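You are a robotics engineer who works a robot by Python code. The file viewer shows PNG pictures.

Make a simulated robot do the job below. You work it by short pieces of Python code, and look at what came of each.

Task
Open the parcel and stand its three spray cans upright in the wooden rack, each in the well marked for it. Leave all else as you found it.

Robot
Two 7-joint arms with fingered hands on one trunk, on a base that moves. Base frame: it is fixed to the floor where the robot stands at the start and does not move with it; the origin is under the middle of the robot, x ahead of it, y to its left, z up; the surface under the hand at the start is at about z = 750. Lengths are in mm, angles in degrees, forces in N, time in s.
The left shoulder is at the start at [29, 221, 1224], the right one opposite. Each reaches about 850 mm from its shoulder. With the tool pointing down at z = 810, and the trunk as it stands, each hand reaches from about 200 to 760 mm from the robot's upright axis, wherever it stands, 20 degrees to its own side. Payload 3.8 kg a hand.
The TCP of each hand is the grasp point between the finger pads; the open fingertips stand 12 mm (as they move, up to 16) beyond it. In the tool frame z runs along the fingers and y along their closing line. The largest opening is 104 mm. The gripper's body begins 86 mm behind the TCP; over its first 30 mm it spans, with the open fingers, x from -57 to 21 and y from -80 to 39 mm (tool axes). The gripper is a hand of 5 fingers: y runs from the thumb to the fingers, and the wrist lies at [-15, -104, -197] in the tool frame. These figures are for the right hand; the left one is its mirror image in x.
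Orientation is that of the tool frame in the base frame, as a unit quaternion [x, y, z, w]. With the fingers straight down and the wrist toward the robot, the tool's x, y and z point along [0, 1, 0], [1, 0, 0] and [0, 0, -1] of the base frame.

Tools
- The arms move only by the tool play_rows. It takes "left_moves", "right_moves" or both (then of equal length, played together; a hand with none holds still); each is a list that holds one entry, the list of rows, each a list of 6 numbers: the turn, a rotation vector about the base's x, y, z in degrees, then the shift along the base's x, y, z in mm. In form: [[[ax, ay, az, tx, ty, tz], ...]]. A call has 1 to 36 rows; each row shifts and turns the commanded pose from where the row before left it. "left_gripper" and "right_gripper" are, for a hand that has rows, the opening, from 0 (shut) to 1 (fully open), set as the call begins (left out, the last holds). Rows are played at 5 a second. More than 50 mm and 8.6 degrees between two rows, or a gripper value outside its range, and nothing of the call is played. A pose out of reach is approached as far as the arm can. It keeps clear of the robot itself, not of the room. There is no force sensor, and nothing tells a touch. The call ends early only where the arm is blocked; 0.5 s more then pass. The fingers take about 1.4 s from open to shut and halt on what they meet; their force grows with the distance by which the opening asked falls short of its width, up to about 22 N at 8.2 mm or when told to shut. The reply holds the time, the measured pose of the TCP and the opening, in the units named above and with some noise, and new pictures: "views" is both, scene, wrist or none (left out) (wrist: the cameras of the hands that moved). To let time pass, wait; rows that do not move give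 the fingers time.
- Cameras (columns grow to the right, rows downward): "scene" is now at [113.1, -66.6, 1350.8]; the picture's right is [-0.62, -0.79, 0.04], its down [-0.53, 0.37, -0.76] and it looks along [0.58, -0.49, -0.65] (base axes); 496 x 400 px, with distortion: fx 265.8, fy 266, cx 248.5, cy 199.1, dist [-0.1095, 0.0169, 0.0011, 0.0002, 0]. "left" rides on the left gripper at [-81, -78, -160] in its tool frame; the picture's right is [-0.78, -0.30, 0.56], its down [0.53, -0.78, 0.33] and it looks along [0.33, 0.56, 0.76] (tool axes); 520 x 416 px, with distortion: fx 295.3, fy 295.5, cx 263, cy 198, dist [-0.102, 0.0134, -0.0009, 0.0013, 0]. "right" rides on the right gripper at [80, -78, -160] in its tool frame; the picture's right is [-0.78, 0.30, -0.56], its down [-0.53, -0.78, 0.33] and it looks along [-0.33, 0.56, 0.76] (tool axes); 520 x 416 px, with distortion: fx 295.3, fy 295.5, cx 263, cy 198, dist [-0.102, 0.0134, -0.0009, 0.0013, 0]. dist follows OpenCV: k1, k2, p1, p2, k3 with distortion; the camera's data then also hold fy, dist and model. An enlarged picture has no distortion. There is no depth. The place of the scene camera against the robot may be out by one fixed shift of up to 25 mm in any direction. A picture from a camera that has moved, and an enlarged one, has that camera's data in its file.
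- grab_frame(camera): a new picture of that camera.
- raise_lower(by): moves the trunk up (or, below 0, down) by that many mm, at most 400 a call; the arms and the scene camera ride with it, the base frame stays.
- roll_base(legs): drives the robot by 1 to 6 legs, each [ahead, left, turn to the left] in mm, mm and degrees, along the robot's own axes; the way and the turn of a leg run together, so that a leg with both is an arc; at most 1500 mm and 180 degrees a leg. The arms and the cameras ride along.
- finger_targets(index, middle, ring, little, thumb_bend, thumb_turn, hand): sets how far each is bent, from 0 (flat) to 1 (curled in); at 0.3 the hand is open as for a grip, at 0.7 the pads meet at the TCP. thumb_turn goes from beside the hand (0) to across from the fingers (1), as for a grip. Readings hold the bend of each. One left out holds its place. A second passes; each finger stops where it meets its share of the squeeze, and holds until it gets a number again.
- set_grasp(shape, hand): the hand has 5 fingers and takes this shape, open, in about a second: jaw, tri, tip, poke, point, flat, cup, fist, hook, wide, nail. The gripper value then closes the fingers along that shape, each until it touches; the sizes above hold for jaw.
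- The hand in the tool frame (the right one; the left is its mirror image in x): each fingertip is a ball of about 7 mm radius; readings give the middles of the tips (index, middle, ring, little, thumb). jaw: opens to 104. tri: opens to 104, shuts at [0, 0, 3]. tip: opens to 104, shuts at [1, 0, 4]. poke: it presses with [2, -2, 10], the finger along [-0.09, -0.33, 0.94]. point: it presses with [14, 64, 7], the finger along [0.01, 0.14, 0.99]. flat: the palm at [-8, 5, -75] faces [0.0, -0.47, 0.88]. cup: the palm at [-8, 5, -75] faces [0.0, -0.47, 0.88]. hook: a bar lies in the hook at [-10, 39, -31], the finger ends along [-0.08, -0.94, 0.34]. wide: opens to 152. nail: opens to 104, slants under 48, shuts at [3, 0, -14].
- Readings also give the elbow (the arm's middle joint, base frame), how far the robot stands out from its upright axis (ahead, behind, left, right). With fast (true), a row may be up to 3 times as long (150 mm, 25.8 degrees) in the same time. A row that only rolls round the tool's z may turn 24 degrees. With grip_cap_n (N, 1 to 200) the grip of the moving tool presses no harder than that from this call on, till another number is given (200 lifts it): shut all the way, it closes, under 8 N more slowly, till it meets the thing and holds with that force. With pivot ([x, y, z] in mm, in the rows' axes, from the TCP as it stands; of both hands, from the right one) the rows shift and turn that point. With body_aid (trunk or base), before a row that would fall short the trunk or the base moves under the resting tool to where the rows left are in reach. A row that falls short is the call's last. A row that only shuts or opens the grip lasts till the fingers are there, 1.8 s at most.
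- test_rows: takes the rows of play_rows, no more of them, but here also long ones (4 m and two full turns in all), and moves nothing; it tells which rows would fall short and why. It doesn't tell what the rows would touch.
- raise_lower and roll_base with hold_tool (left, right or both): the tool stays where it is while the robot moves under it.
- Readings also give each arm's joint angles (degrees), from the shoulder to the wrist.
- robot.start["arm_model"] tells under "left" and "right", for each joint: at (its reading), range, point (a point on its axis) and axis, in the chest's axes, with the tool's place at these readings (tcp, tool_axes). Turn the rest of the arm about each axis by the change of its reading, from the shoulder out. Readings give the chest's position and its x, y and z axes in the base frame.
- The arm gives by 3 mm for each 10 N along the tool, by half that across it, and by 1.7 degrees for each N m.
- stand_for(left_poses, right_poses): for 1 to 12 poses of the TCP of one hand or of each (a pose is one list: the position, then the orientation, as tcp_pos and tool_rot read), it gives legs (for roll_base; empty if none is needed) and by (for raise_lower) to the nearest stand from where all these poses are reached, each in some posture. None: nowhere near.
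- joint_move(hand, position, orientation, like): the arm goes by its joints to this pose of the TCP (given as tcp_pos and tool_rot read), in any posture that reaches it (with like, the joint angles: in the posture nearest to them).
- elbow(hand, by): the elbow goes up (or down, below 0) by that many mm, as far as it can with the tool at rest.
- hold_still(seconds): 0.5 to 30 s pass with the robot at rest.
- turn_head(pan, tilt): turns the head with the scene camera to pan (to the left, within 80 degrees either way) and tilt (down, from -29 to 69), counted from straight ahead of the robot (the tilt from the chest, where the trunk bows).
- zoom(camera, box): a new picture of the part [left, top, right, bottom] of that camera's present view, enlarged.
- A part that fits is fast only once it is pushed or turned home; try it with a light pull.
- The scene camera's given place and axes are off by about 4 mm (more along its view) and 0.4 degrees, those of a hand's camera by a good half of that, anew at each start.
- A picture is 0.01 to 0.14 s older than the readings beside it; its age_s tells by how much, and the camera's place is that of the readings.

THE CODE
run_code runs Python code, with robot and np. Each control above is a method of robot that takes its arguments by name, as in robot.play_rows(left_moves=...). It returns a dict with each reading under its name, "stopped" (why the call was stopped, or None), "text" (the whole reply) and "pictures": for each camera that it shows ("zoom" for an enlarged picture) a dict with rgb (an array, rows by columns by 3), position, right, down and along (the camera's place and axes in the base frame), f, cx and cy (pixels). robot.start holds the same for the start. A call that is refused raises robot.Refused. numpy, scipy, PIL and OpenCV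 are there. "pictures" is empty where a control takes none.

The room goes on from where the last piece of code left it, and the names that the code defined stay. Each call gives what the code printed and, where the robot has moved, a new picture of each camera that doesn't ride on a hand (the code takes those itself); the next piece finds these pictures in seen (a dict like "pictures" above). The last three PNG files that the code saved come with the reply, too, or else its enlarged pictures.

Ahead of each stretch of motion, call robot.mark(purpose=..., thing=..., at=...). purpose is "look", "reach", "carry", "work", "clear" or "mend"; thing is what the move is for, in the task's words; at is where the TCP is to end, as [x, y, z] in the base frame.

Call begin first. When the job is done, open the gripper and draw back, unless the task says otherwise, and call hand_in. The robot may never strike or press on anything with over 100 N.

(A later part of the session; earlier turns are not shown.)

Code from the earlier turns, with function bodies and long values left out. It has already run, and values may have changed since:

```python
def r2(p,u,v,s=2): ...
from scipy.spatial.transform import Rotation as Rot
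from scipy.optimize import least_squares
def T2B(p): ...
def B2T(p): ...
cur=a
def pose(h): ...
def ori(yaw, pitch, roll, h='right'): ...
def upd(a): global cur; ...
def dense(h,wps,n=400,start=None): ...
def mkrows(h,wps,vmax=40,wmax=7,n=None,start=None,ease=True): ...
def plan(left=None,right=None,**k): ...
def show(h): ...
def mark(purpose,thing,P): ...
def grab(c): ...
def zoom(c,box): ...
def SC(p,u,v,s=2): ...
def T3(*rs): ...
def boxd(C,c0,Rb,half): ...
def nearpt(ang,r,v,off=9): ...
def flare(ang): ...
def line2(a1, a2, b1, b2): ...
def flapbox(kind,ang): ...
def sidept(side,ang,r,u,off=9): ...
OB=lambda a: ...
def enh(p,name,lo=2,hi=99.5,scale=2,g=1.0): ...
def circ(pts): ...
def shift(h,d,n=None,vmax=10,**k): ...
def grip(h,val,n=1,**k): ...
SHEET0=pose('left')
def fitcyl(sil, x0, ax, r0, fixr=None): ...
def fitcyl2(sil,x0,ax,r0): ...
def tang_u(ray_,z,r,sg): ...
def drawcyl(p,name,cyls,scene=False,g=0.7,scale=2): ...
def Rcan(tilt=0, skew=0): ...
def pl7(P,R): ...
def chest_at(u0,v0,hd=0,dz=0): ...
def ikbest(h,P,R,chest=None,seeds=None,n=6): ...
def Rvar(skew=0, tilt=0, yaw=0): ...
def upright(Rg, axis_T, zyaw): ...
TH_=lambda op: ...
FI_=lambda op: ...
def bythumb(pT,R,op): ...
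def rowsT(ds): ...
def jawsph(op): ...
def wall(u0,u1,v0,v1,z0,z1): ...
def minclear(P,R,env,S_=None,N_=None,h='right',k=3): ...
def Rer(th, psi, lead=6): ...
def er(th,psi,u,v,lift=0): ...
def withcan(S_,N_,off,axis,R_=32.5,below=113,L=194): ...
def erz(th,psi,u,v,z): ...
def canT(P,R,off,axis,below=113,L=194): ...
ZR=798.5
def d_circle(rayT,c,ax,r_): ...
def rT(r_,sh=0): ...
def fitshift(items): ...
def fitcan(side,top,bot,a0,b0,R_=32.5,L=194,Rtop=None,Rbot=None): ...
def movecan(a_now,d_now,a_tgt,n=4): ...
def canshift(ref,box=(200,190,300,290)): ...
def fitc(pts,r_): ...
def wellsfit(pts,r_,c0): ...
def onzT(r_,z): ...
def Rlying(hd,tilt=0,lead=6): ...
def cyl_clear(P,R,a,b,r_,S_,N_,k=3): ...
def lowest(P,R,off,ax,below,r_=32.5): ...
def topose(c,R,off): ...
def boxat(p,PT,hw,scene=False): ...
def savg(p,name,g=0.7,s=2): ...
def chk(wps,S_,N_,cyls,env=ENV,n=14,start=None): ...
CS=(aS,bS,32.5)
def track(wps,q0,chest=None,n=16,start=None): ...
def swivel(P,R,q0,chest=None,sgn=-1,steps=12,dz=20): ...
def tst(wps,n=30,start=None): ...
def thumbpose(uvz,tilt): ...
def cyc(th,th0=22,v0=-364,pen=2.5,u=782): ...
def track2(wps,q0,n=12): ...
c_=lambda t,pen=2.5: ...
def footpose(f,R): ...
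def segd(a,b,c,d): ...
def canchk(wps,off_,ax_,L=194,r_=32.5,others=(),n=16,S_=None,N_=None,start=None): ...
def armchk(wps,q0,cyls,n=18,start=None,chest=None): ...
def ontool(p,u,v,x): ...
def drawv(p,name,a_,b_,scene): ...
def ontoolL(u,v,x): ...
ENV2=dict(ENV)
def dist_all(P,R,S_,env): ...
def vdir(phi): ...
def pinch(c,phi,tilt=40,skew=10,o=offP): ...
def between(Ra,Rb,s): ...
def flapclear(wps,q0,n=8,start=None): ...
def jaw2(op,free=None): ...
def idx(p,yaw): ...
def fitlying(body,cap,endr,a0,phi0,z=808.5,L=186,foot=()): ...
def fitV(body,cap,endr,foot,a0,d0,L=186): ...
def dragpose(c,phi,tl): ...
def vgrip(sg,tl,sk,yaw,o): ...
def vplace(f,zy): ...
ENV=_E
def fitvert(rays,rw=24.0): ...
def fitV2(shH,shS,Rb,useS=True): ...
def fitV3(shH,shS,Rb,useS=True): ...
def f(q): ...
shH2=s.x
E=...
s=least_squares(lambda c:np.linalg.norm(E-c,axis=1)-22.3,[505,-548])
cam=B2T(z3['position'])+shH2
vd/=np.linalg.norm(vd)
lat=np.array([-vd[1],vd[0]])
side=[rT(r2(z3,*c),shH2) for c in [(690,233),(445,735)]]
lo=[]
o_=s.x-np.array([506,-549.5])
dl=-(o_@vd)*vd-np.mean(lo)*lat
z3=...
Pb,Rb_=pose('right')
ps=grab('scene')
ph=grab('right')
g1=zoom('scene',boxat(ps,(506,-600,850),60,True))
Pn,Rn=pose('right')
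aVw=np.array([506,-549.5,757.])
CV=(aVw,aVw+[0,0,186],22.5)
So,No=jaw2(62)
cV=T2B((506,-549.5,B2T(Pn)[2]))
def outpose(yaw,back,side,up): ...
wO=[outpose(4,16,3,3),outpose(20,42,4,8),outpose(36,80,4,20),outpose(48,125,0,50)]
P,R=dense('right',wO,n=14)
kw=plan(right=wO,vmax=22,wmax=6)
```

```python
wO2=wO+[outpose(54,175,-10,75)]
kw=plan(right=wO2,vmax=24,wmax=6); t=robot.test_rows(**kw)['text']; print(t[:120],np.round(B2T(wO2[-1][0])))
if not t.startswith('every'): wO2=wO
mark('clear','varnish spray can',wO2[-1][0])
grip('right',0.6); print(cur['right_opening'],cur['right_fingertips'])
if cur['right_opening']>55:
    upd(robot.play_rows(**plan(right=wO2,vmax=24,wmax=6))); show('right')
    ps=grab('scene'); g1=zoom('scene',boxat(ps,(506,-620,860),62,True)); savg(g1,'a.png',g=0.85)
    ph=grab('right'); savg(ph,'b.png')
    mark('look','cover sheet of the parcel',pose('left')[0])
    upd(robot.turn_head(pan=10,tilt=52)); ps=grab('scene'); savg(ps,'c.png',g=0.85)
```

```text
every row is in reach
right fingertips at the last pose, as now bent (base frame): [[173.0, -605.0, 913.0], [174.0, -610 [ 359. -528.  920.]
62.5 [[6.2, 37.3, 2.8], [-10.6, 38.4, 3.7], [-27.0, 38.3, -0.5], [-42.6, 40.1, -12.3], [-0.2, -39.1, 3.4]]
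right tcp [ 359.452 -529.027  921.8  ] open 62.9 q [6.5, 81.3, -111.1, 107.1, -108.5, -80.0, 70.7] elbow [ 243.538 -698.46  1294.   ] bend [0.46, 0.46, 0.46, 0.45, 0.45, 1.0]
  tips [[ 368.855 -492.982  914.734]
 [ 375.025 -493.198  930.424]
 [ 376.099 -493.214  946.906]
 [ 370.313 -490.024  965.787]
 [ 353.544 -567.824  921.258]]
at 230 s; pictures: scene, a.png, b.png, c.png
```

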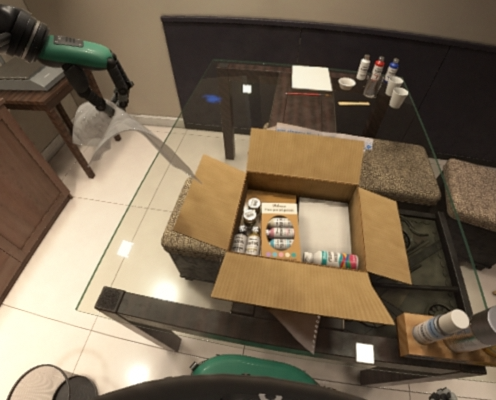

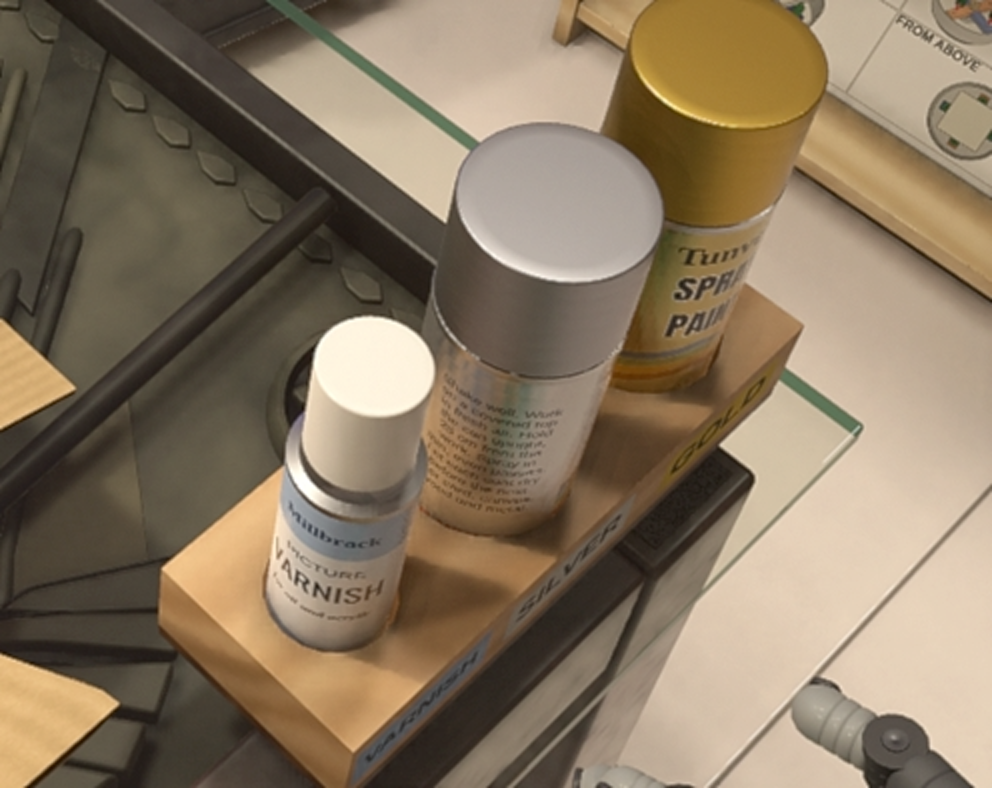

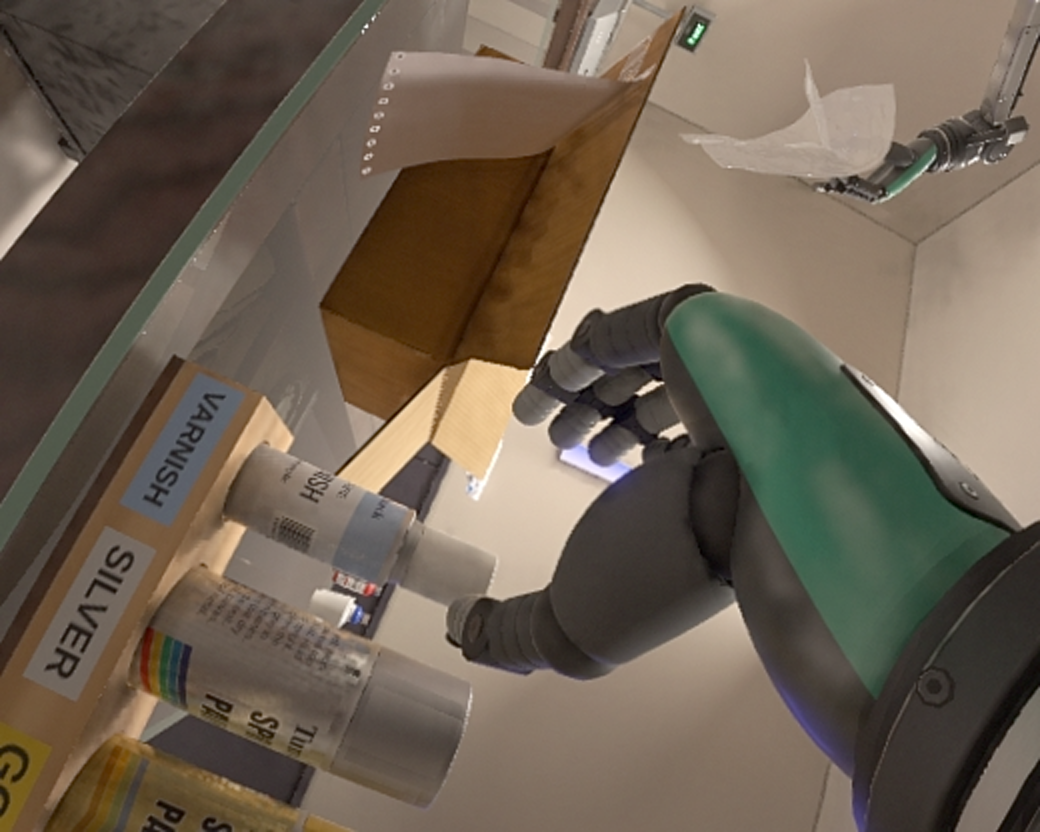

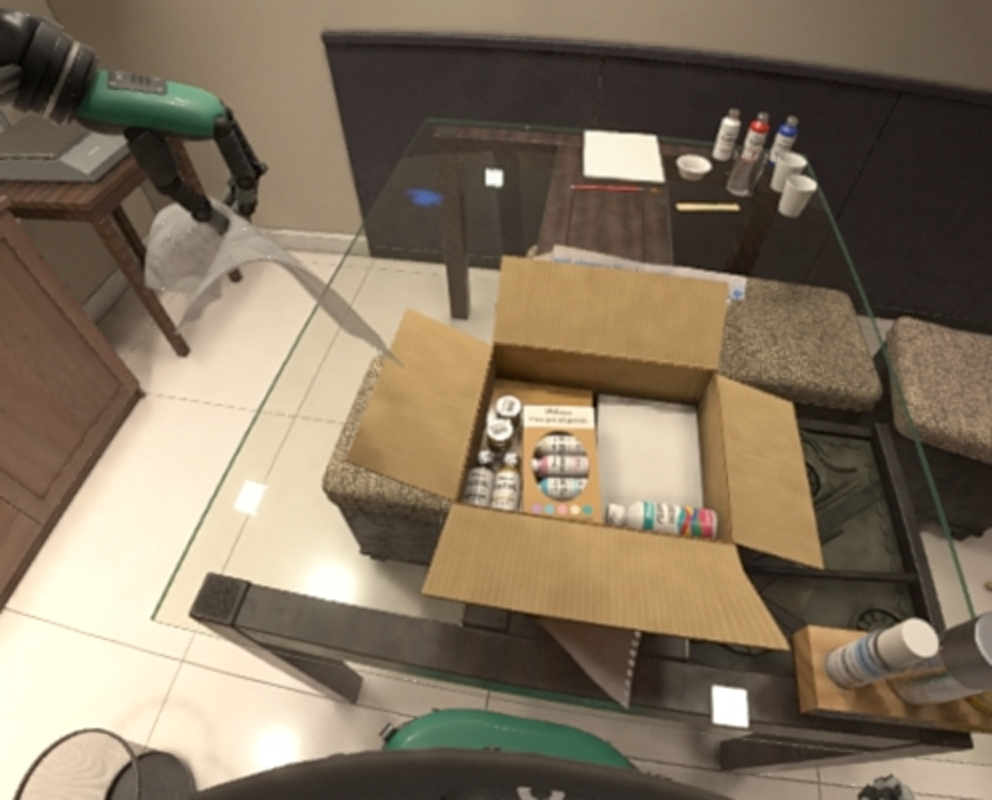

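```python
s1=zoom('scene',[55,80,215,209]); savg(s1,'a.png',g=0.9)
s2=zoom('right',[330,15,470,127]); savg(s2,'b.png',g=0.9)
pl=grab('left'); savg(pl,'c.png',g=0.85)
```

```text
at 230 s; pictures: a.png, b.png, c.png
```

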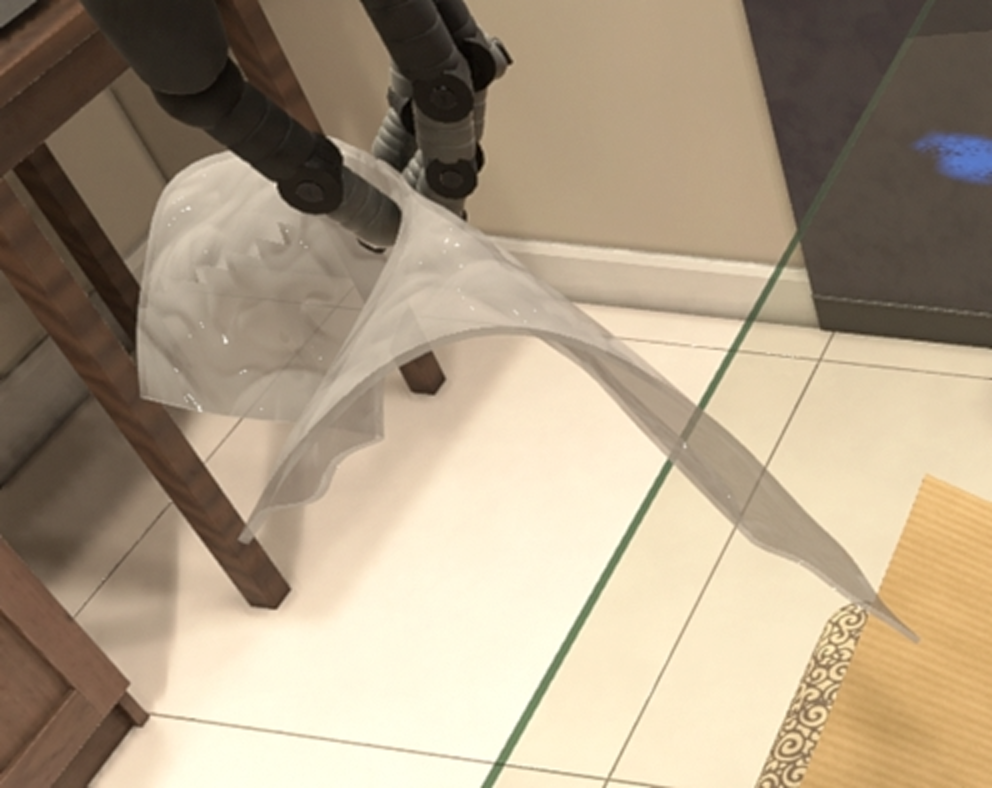

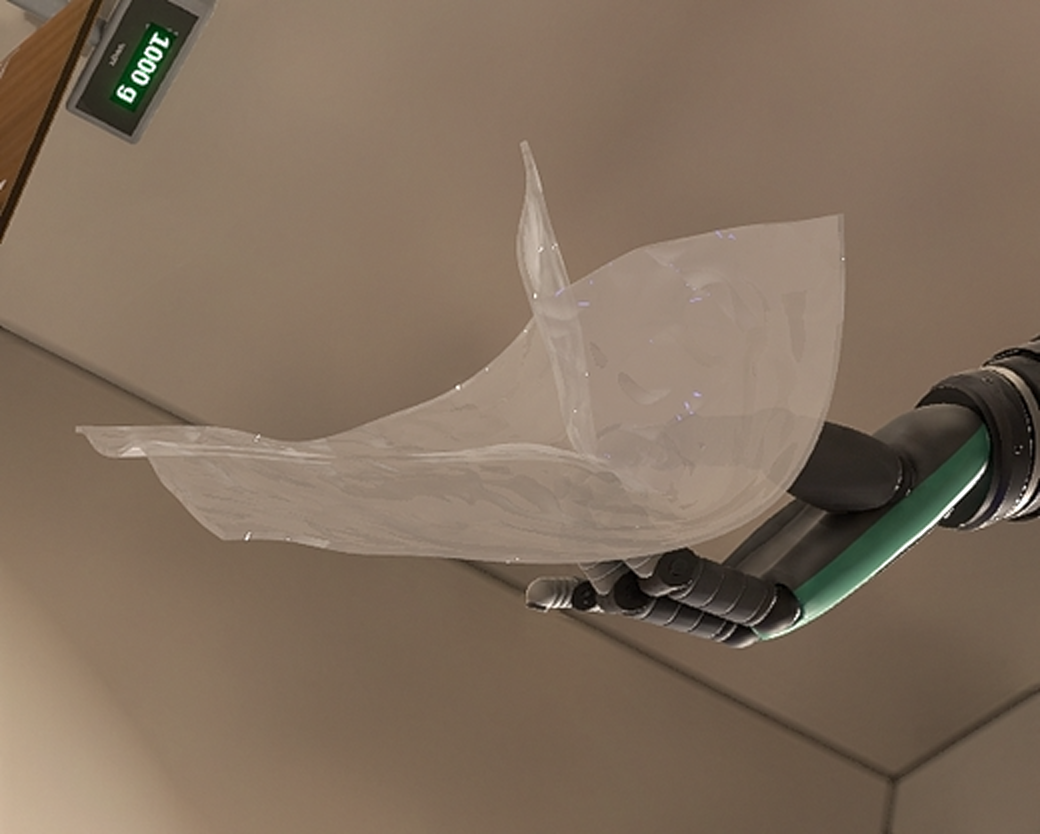

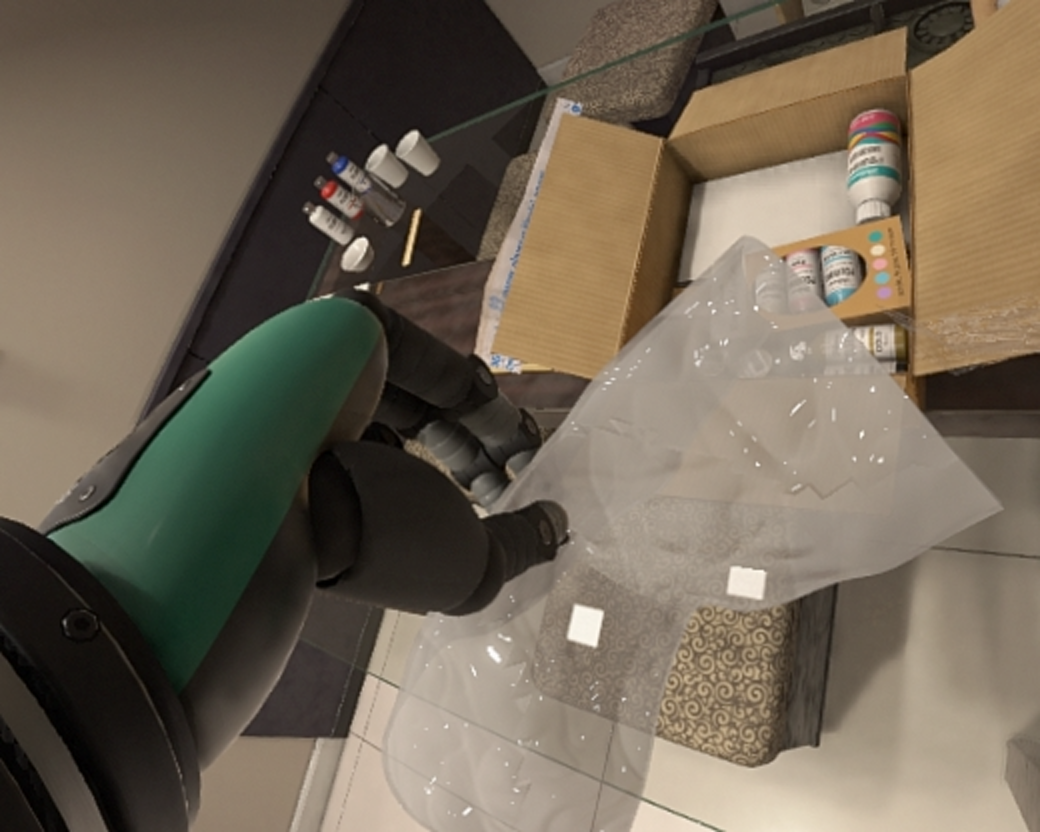

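```python
Pl,Rl=pose('left')
sets={'A':[SC(s1,918,640),r2(s2,78,430),r2(pl,745,238)],'B':[SC(s1,243,542),r2(s2,525,143),r2(pl,1000,510)],'C':[SC(s1,140,397),r2(s2,842,215)],'D':[SC(s1,382,437),r2(s2,222,538)],
      'C2':[SC(s1,140,397),r2(s2,222,538)],'D2':[SC(s1,382,437),r2(s2,842,215)],'B2':[SC(s1,243,542),r2(s2,842,215),r2(pl,1000,510)],'D3':[SC(s1,382,437),r2(s2,525,143)],'C3':[SC(s1,140,397),r2(s2,525,143)]}
for k,rs in sets.items():
    x,e=T3(*rs); rel=Rl.T@(T2B(x)-Pl); print(k,np.round(x),np.round(e,1),'dist',round(np.linalg.norm(rel)),'at SHEET0',np.round(B2T(SHEET0[0]+SHEET0[1]@rel)))
```

```text
A [ 676.  -32. 1025.] [21.7 49.5 53.9] dist 232 at SHEET0 [ 636. -311.  668.]
B [ 586.  124. 1114.] [37.7 38.8 31.7] dist 131 at SHEET0 [ 650. -141.  773.]
C [ 593.  153. 1192.] [1.4 1.4] dist 102 at SHEET0 [ 673. -128.  853.]
D [ 750.  157. 1078.] [61.1 61.1] dist 129 at SHEET0 [ 804. -203.  732.]
C2 [ 750.  203. 1097.] [92.6 92.6] dist 132 at SHEET0 [ 831. -167.  754.]
D2 [ 583.  101. 1179.] [19.8 19.8] dist 113 at SHEET0 [ 635. -164.  836.]
B2 [ 567.  114. 1174.] [2.4 1.5 1. ] dist 127 at SHEET0 [ 629. -143.  834.]
D3 [ 659.  180. 1101.] [20.7 20.7] dist 107 at SHEET0 [ 742. -135.  761.]
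C3 [ 678.  254. 1113.] [3.5 3.5] dist 147 at SHEET0 [800. -86. 777.]
at 230 s; pictures: none, as the robot has not moved
```

```python
sets={'A':[SC(s1,918,640),r2(s2,222,538),r2(pl,745,238)],'A sl':[SC(s1,918,640),r2(pl,745,238)],'A sr':[SC(s1,918,640),r2(s2,222,538)],'A sr2':[SC(s1,918,640),r2(s2,78,430)],'A rl':[r2(s2,222,538),r2(pl,745,238)],'A rl2':[r2(s2,78,430),r2(pl,745,238)],
      'D':[SC(s1,382,437),r2(s2,78,430)],'D b':[SC(s1,382,437),r2(s2,150,457)],'mid':[SC(s1,755,545),r2(s2,222,538)]}
for k,rs in sets.items():
    x,e=T3(*rs); rel=Rl.T@(T2B(x)-Pl); print(k,np.round(x),np.round(e,1),'dist',round(np.linalg.norm(rel)),'at SHEET0',np.round(B2T(SHEET0[0]+SHEET0[1]@rel)))
print(B2T(s2['position']),B2T(s2['right']),B2T(s2['down']),B2T(s2['along']))
print(onzT(rT(r2(s2,620,575)),1190),T3(SC(s1,400,225),r2(s2,600,560)))
```

```text
A [ 667.  -34. 1059.] [16.5 20.  31.9] dist 211 at SHEET0 [ 628. -311.  703.]
A sl [ 656.  -34. 1088.] [19.9 19.9] dist 197 at SHEET0 [ 619. -308.  732.]
A sr [ 670.  -17. 1043.] [2.3 2.3] dist 209 at SHEET0 [ 640. -297.  687.]
A sr2 [701.  12. 989.] [11.8 11.8] dist 233 at SHEET0 [ 682. -286.  635.]
A rl [ 671.  -46. 1056.] [24.8 24.8] dist 222 at SHEET0 [ 625. -323.  699.]
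A rl2 [ 671.  -59. 1009.] [48.4 48.4] dist 262 at SHEET0 [ 617. -329.  651.]
D [ 811.  231. 1011.] [52.8 52.8] dist 238 at SHEET0 [ 897. -171.  668.]
D b [ 781.  202. 1041.] [52.1 52.1] dist 188 at SHEET0 [ 856. -181.  697.]
mid [ 708.   44. 1054.] [15.8 15.8] dist 162 at SHEET0 [ 706. -270.  701.]
[ 171.37  -562.576  892.9  ] [-0.21   0.363  0.908] [ 0.286 -0.865  0.412] [0.935 0.346 0.078]
[672.052  52.398] (array([ 690.9  ,  108.512, 1196.546]), [19.7, 19.7])
at 230 s; pictures: none, as the robot has not moved
```

```python
RS0=SHEET0[1]
wL=[(T2B((722,-70,1170)),between(Rl,RS0,0.6)),(T2B((746,-262,1070)),RS0)]
wL2=[(T2B((746,-280,975)),RS0),(T2B((745,-255,905)),RS0),(T2B((743,-204,848)),RS0)]
t=robot.test_rows(left_moves=[mkrows('left',wL+wL2,n=30)])['text']; print(t[:300])
Sl,Nl=jaw2(3)
for w in wL+wL2: print(np.round(B2T(w[0])),minclear(*w,ENV2,Sl,Nl,h='left',k=3))
if t.startswith('every'):
    mark('carry','cover sheet of the parcel',wL[-1][0])
    upd(robot.play_rows(**plan(left=wL,vmax=30,wmax=5))); show('left')
    ps=grab('scene'); s1=zoom('scene',[190,110,400,279]); savg(s1,'a.png',g=0.9)
    pl=grab('left'); savg(pl,'b.png',g=0.85)
    s2=zoom('right',[220,20,440,196]); savg(s2,'c.png',g=0.8)
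```

```text
every row is in reach
left fingertips at the last pose, as now bent (base frame): [[625.0, -445.0, 846.0], [642.0, -448.0, 844.0], [658.0, -450.0, 848.0], [661.0, -490.0, 861.0], [634.0, -431.0, 846.0]]
[ 722.  -70. 1170.] L/t0:250 near/i0:309 wN/i0:309
[ 746. -262. 1070.] far/r0:219 wF/r0:225 wR/m1:225
[ 746. -280.  975.] wR/m1:135 R/m1:136 paint/t0:139
[ 745. -255.  905.] paint/t0:65 medium/i0:88 far/l0:102
[ 743. -204.  848.] paint/m0:6 floor/m0:50 medium/i1:64
left tcp [ 743.745 -263.066 1070.8  ] open 3.3 q [54.9, 5.0, -46.2, 64.6, 68.0, -79.3, -50.0] elbow [ 498.517   32.069 1217.7  ] bend [0.69, 0.7, 0.71, 0.46, 0.69, 1.0]
  tips [[ 737.784 -272.679 1068.553]
 [ 755.286 -269.613 1065.224]
 [ 769.957 -266.179 1070.386]
 [ 786.932 -303.458 1083.249]
 [ 740.529 -256.271 1068.906]]
at 234 s; pictures: scene, a.png, b.png, c.png
```

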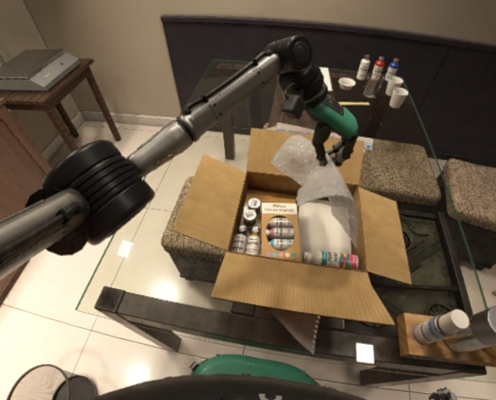

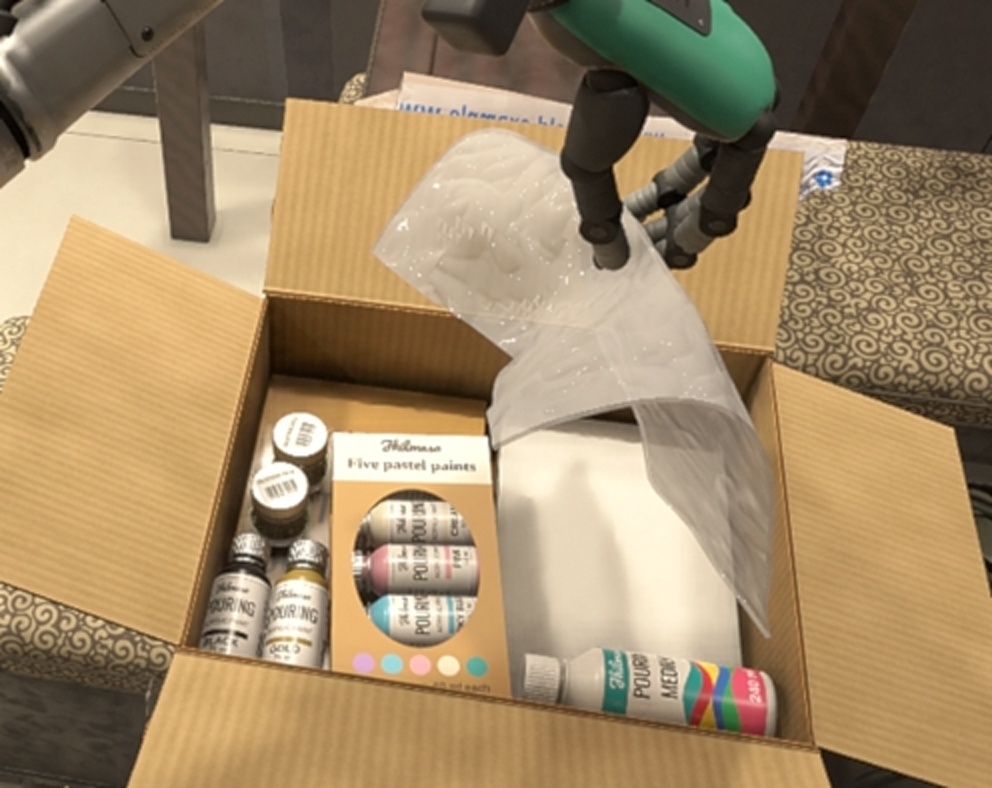

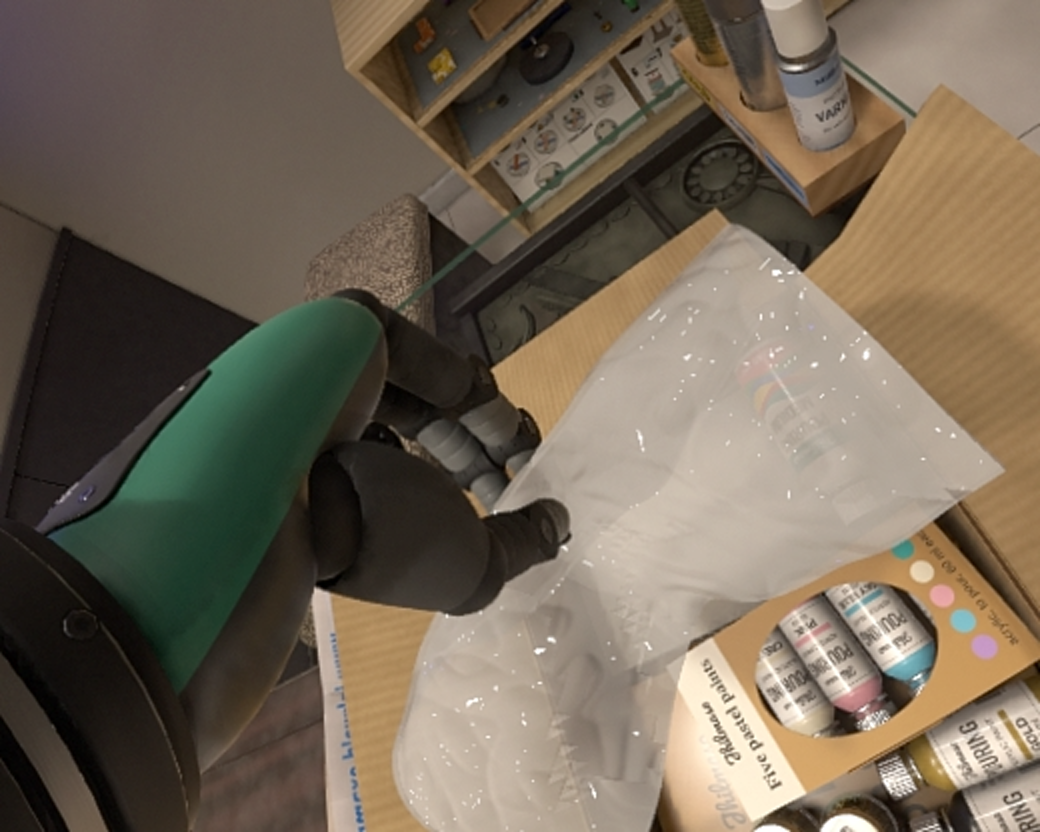

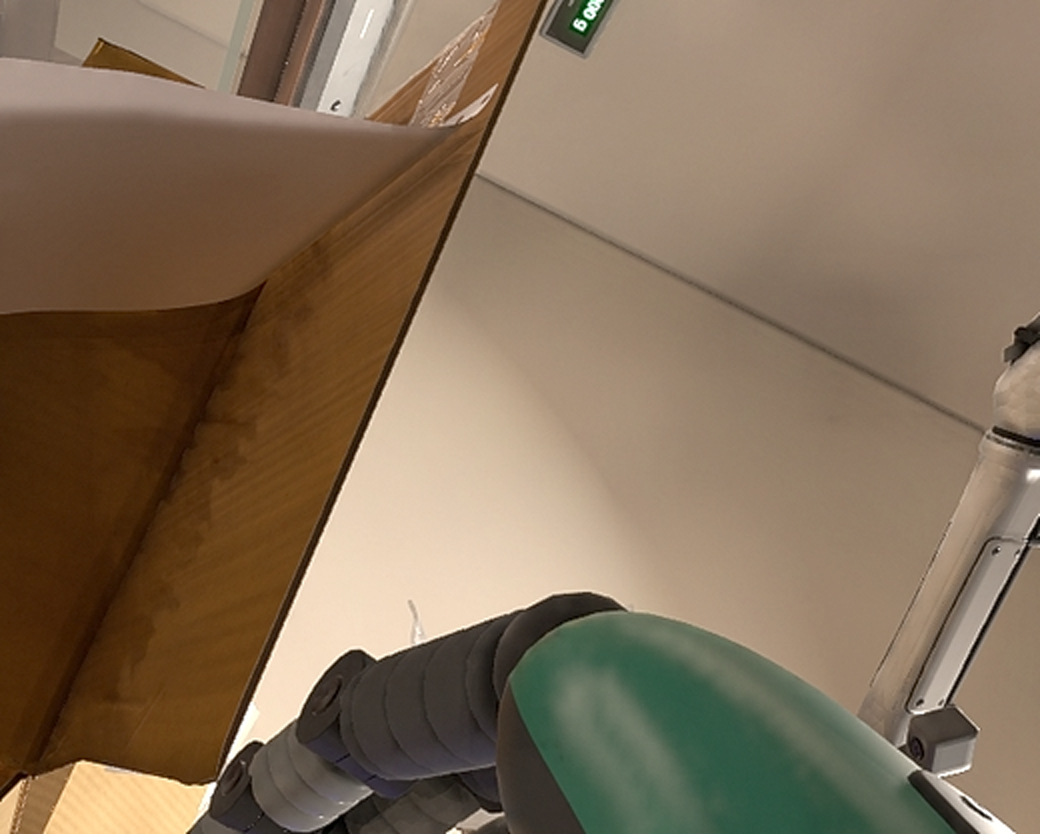

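```python
print('A',T3(SC(s1,768,637),r2(pl,728,225)),'B',T3(SC(s1,493,447),r2(pl,1003,470)))
for c in [(268,296),(775,352),(815,750),(180,650)]: print('rim',onzT(rT(SC(s1,*c)),865))
for z in (900,920,940): print(z,'right edge',onzT(rT(SC(s1,648,475)),z),onzT(rT(SC(s1,632,402)),z),onzT(rT(SC(s1,768,637)),z))
```

```text
A (array([ 629.171, -360.61 ,  975.986]), [23.3, 23.3]) B (array([ 630.331, -209.298, 1061.283]), [1.9, 1.9])
rim [879.585 -67.384]
rim [ 884.725 -398.384]
rim [ 614.627 -397.358]
rim [614.279 -67.121]
900 right edge [ 746.945 -308.047] [ 798.342 -299.594] [ 655.388 -366.393]
920 right edge [ 732.008 -303.136] [ 781.522 -294.992] [ 643.804 -359.346]
940 right edge [ 717.07  -298.225] [ 764.702 -290.391] [ 632.219 -352.298]
at 234 s; pictures: none, as the robot has not moved
```

```python
wL2=[(T2B((754,-288,985)),RS0),(T2B((752,-285,925)),RS0),(T2B((748,-250,880)),RS0),(T2B((744,-203,849)),RS0)]
kw=plan(left=wL2,vmax=18,wmax=5); t=robot.test_rows(**kw)['text']; print(t[:60])
if t.startswith('every'):
    mark('carry','cover sheet of the parcel',wL2[-1][0])
    upd(robot.play_rows(**kw)); show('left')
ps=grab('scene'); s1=zoom('scene',[205,140,385,285]); savg(s1,'a.png',g=0.9)
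pl=grab('left'); savg(pl,'b.png',g=0.85)
```

```text
every row is in reach
left fingertips at the last pose, as n
left tcp [ 746.585 -201.889  848.8  ] open 3.3 q [54.1, 0.1, -71.0, 22.9, 100.6, -54.6, -88.2] elbow [ 488.994   -1.251 1202.3  ] bend [0.69, 0.69, 0.71, 0.46, 0.69, 1.0]
  tips [[ 740.63  -211.515  846.589]
 [ 758.143 -208.468  843.295]
 [ 772.798 -205.005  848.482]
 [ 789.733 -242.211  861.603]
 [ 743.375 -195.105  846.859]]
at 238 s; pictures: scene, a.png, b.png
```

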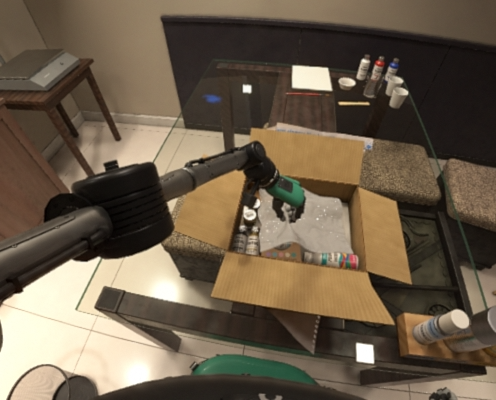

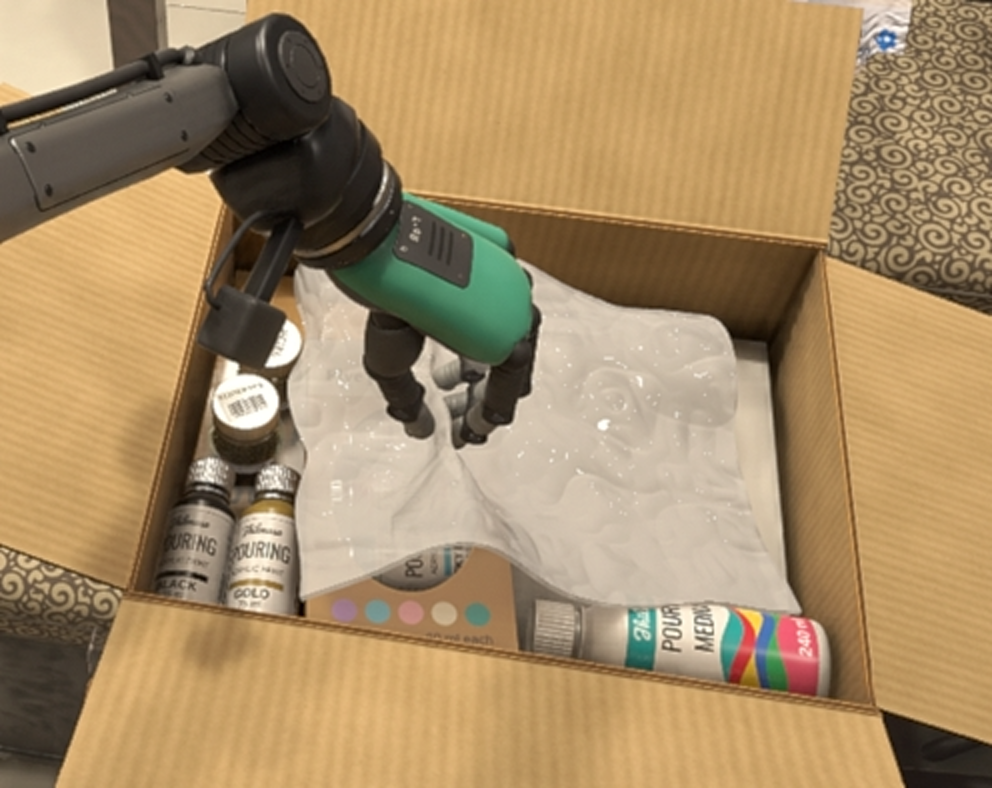

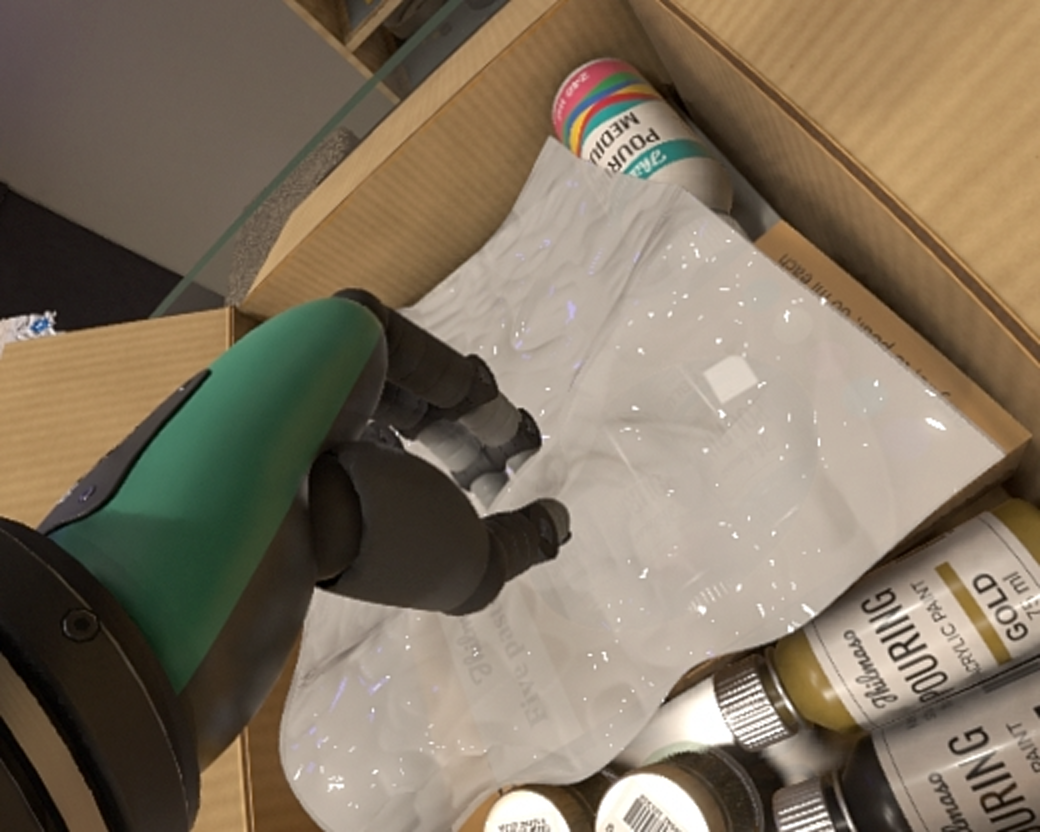

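```python
Pl,Rl=pose('left')
wU=[(Pl+np.array([0,0,70.]),Rl),(T2B((700,-130,1030)),Rl),(T2B((600,20,1100)),between(Rl,ori(-55,48,0,'left'),0.8))]
kw=plan(left=wU,vmax=36,wmax=6); t=robot.test_rows(**kw)['text']; print(t[:60])
mark('clear','cover sheet of the parcel',wU[-1][0])
grip('left',0.68); print(cur['left_opening'])
if t.startswith('every') and cur['left_opening']>55:
    upd(robot.play_rows(**plan(left=wU,vmax=36,wmax=6))); show('left')
ps=grab('scene'); s1=zoom('scene',[205,140,385,285]); savg(s1,'a.png',g=0.9)
ph=grab('right'); savg(ph,'b.png'); savg(ps,'c.png',g=0.9)
```

```text
every row is in reach
left fingertips at the last pose, as n
68.2
left tcp [ 599.8   20.6 1100.5] open 68.5 q [52.2, 85.9, -65.7, 125.8, 100.0, -43.3, -31.6] elbow [ 289.059  312.5   1351.1  ] bend [0.43, 0.43, 0.43, 0.45, 0.44, 0.99]
  tips [[ 614.069  -19.508 1099.73 ]
 [ 630.575  -11.771 1100.223]
 [ 645.19    -4.577 1103.881]
 [ 656.006    5.317 1115.651]
 [ 579.097   58.606 1094.424]]
at 242 s; pictures: scene, a.png, b.png, c.png
```

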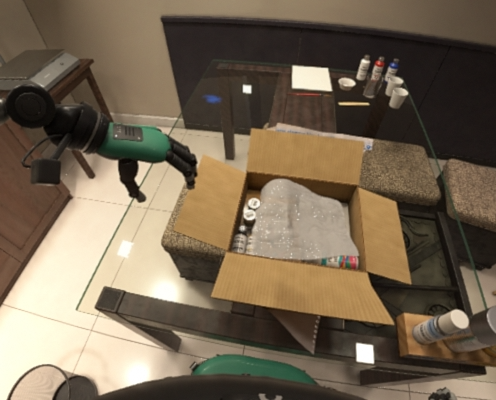

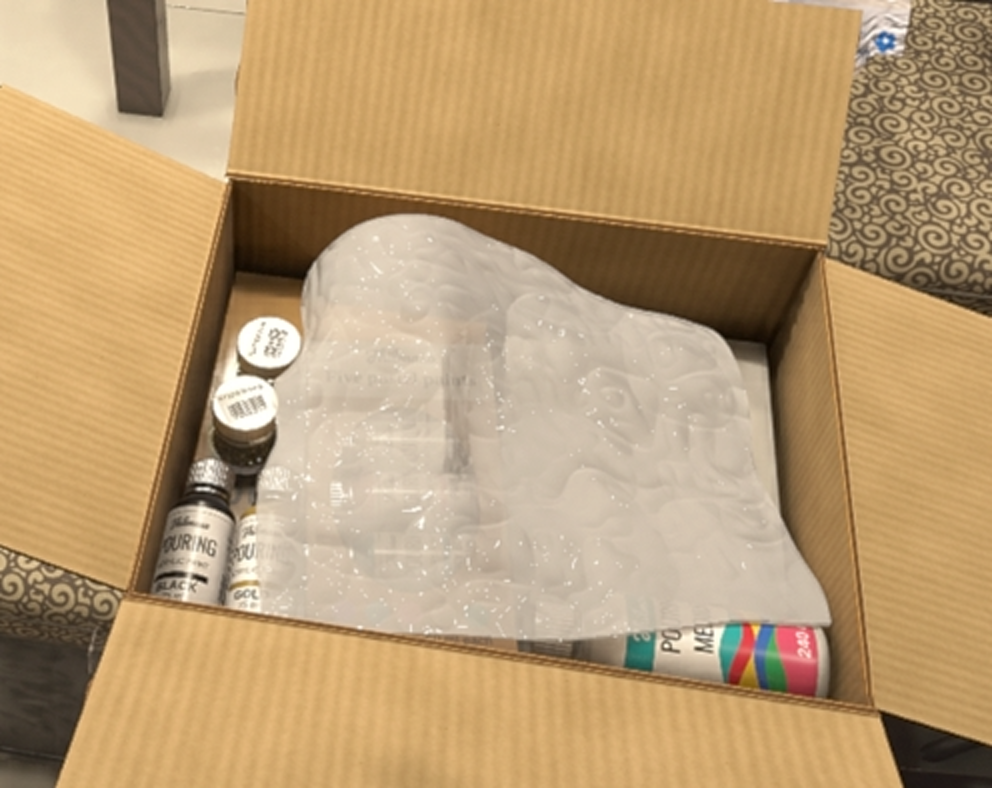

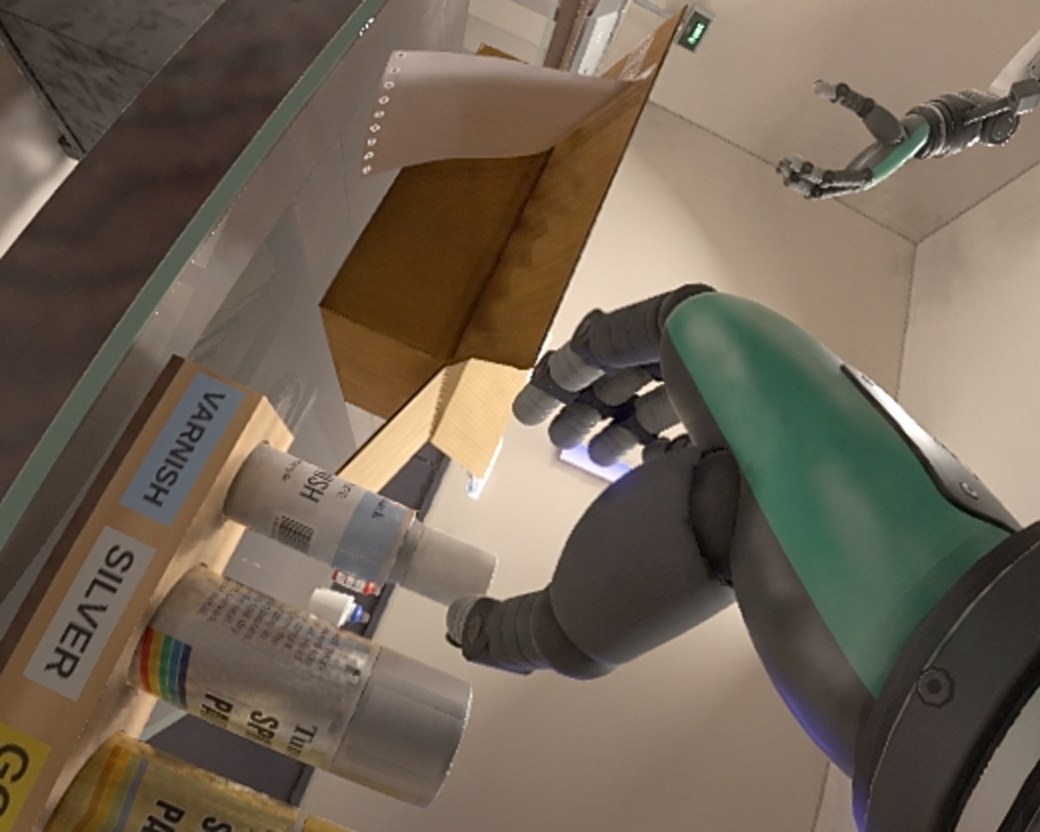

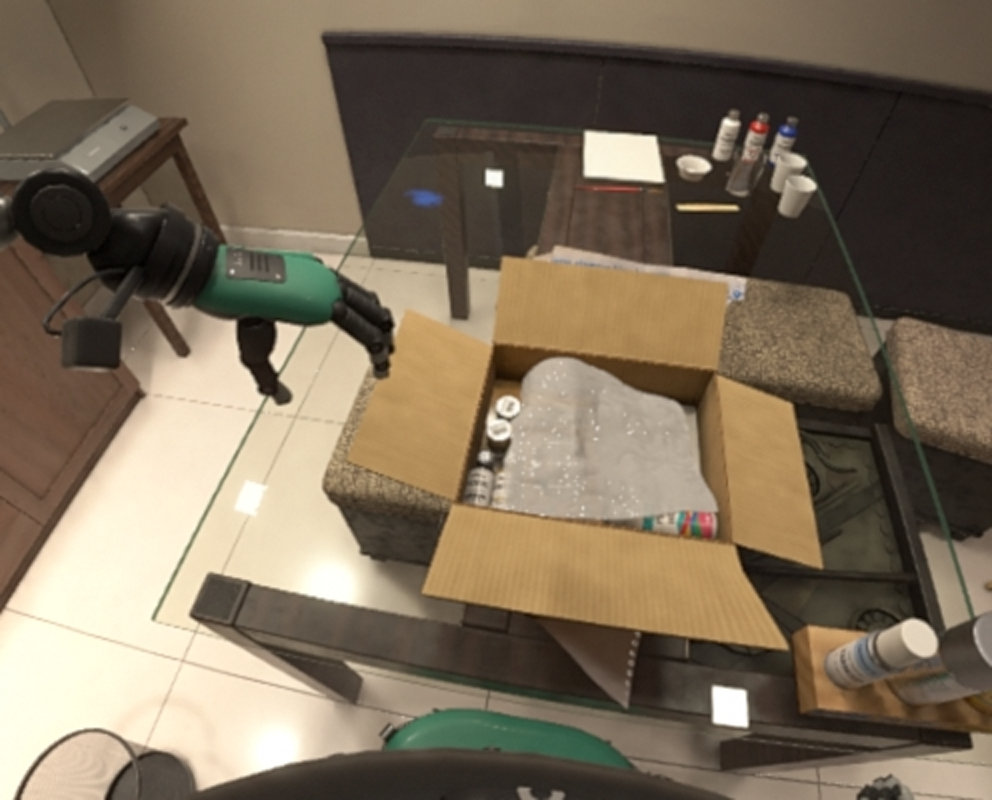

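```python
drawcyl(ph,'a.png',[(np.array([506,-549.5,798.5]),np.array([506,-549.5,757+130.]),22.5),(np.array([506,-549.5,757+140.]),np.array([506,-549.5,757+185.]),17.5),(np.array([506,-630.7,798.5]),np.array([506,-630.7,951.]),32.3),(np.array([506,-721,798.5]),np.array([506,-721,951.]),32.3)])
for nm,c,z in [('near-left',(262,612),828),('near-right',(830,622),836),('far-right',(725,330),795),('far-left',(310,270),815),('left mid',(258,470),828)]:
    print(nm,np.round(onzT(rT(SC(s1,*c)),z)))
s3=zoom('scene',[240,165,324,233]); savg(s3,'b.png',g=0.9)
print(cur['left_opening'],cur['right_opening'])
```

```text
near-left [ 634. -126.]
near-right [ 671. -392.]
far-right [ 873. -361.]
far-left [ 862. -117.]
left mid [ 713. -111.]
68.5 62.9
at 242 s; pictures: a.png, b.png
```

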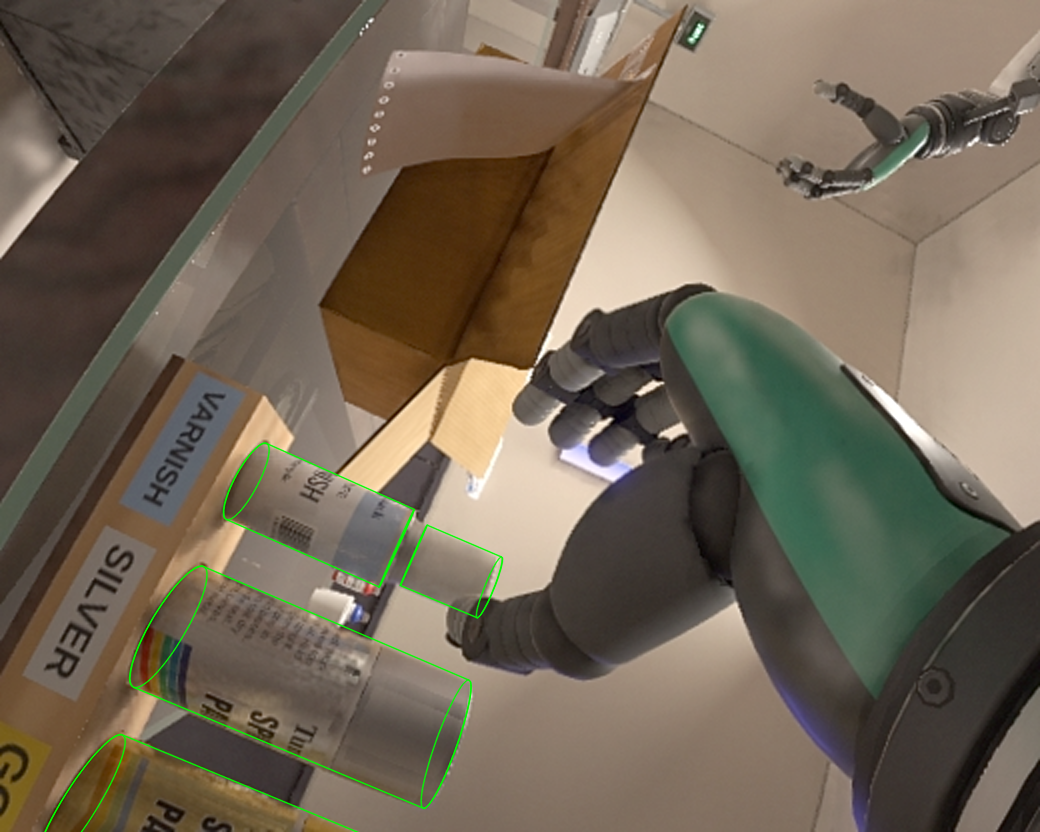

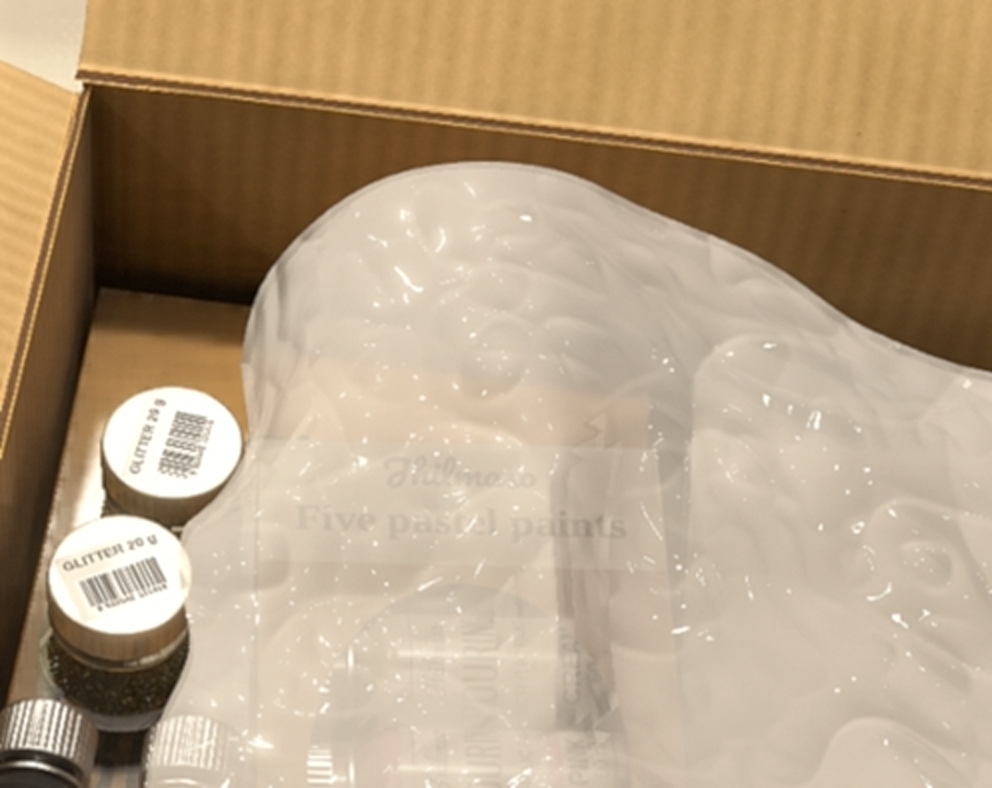

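Request:
hand_in()

```text
Handed in.
```

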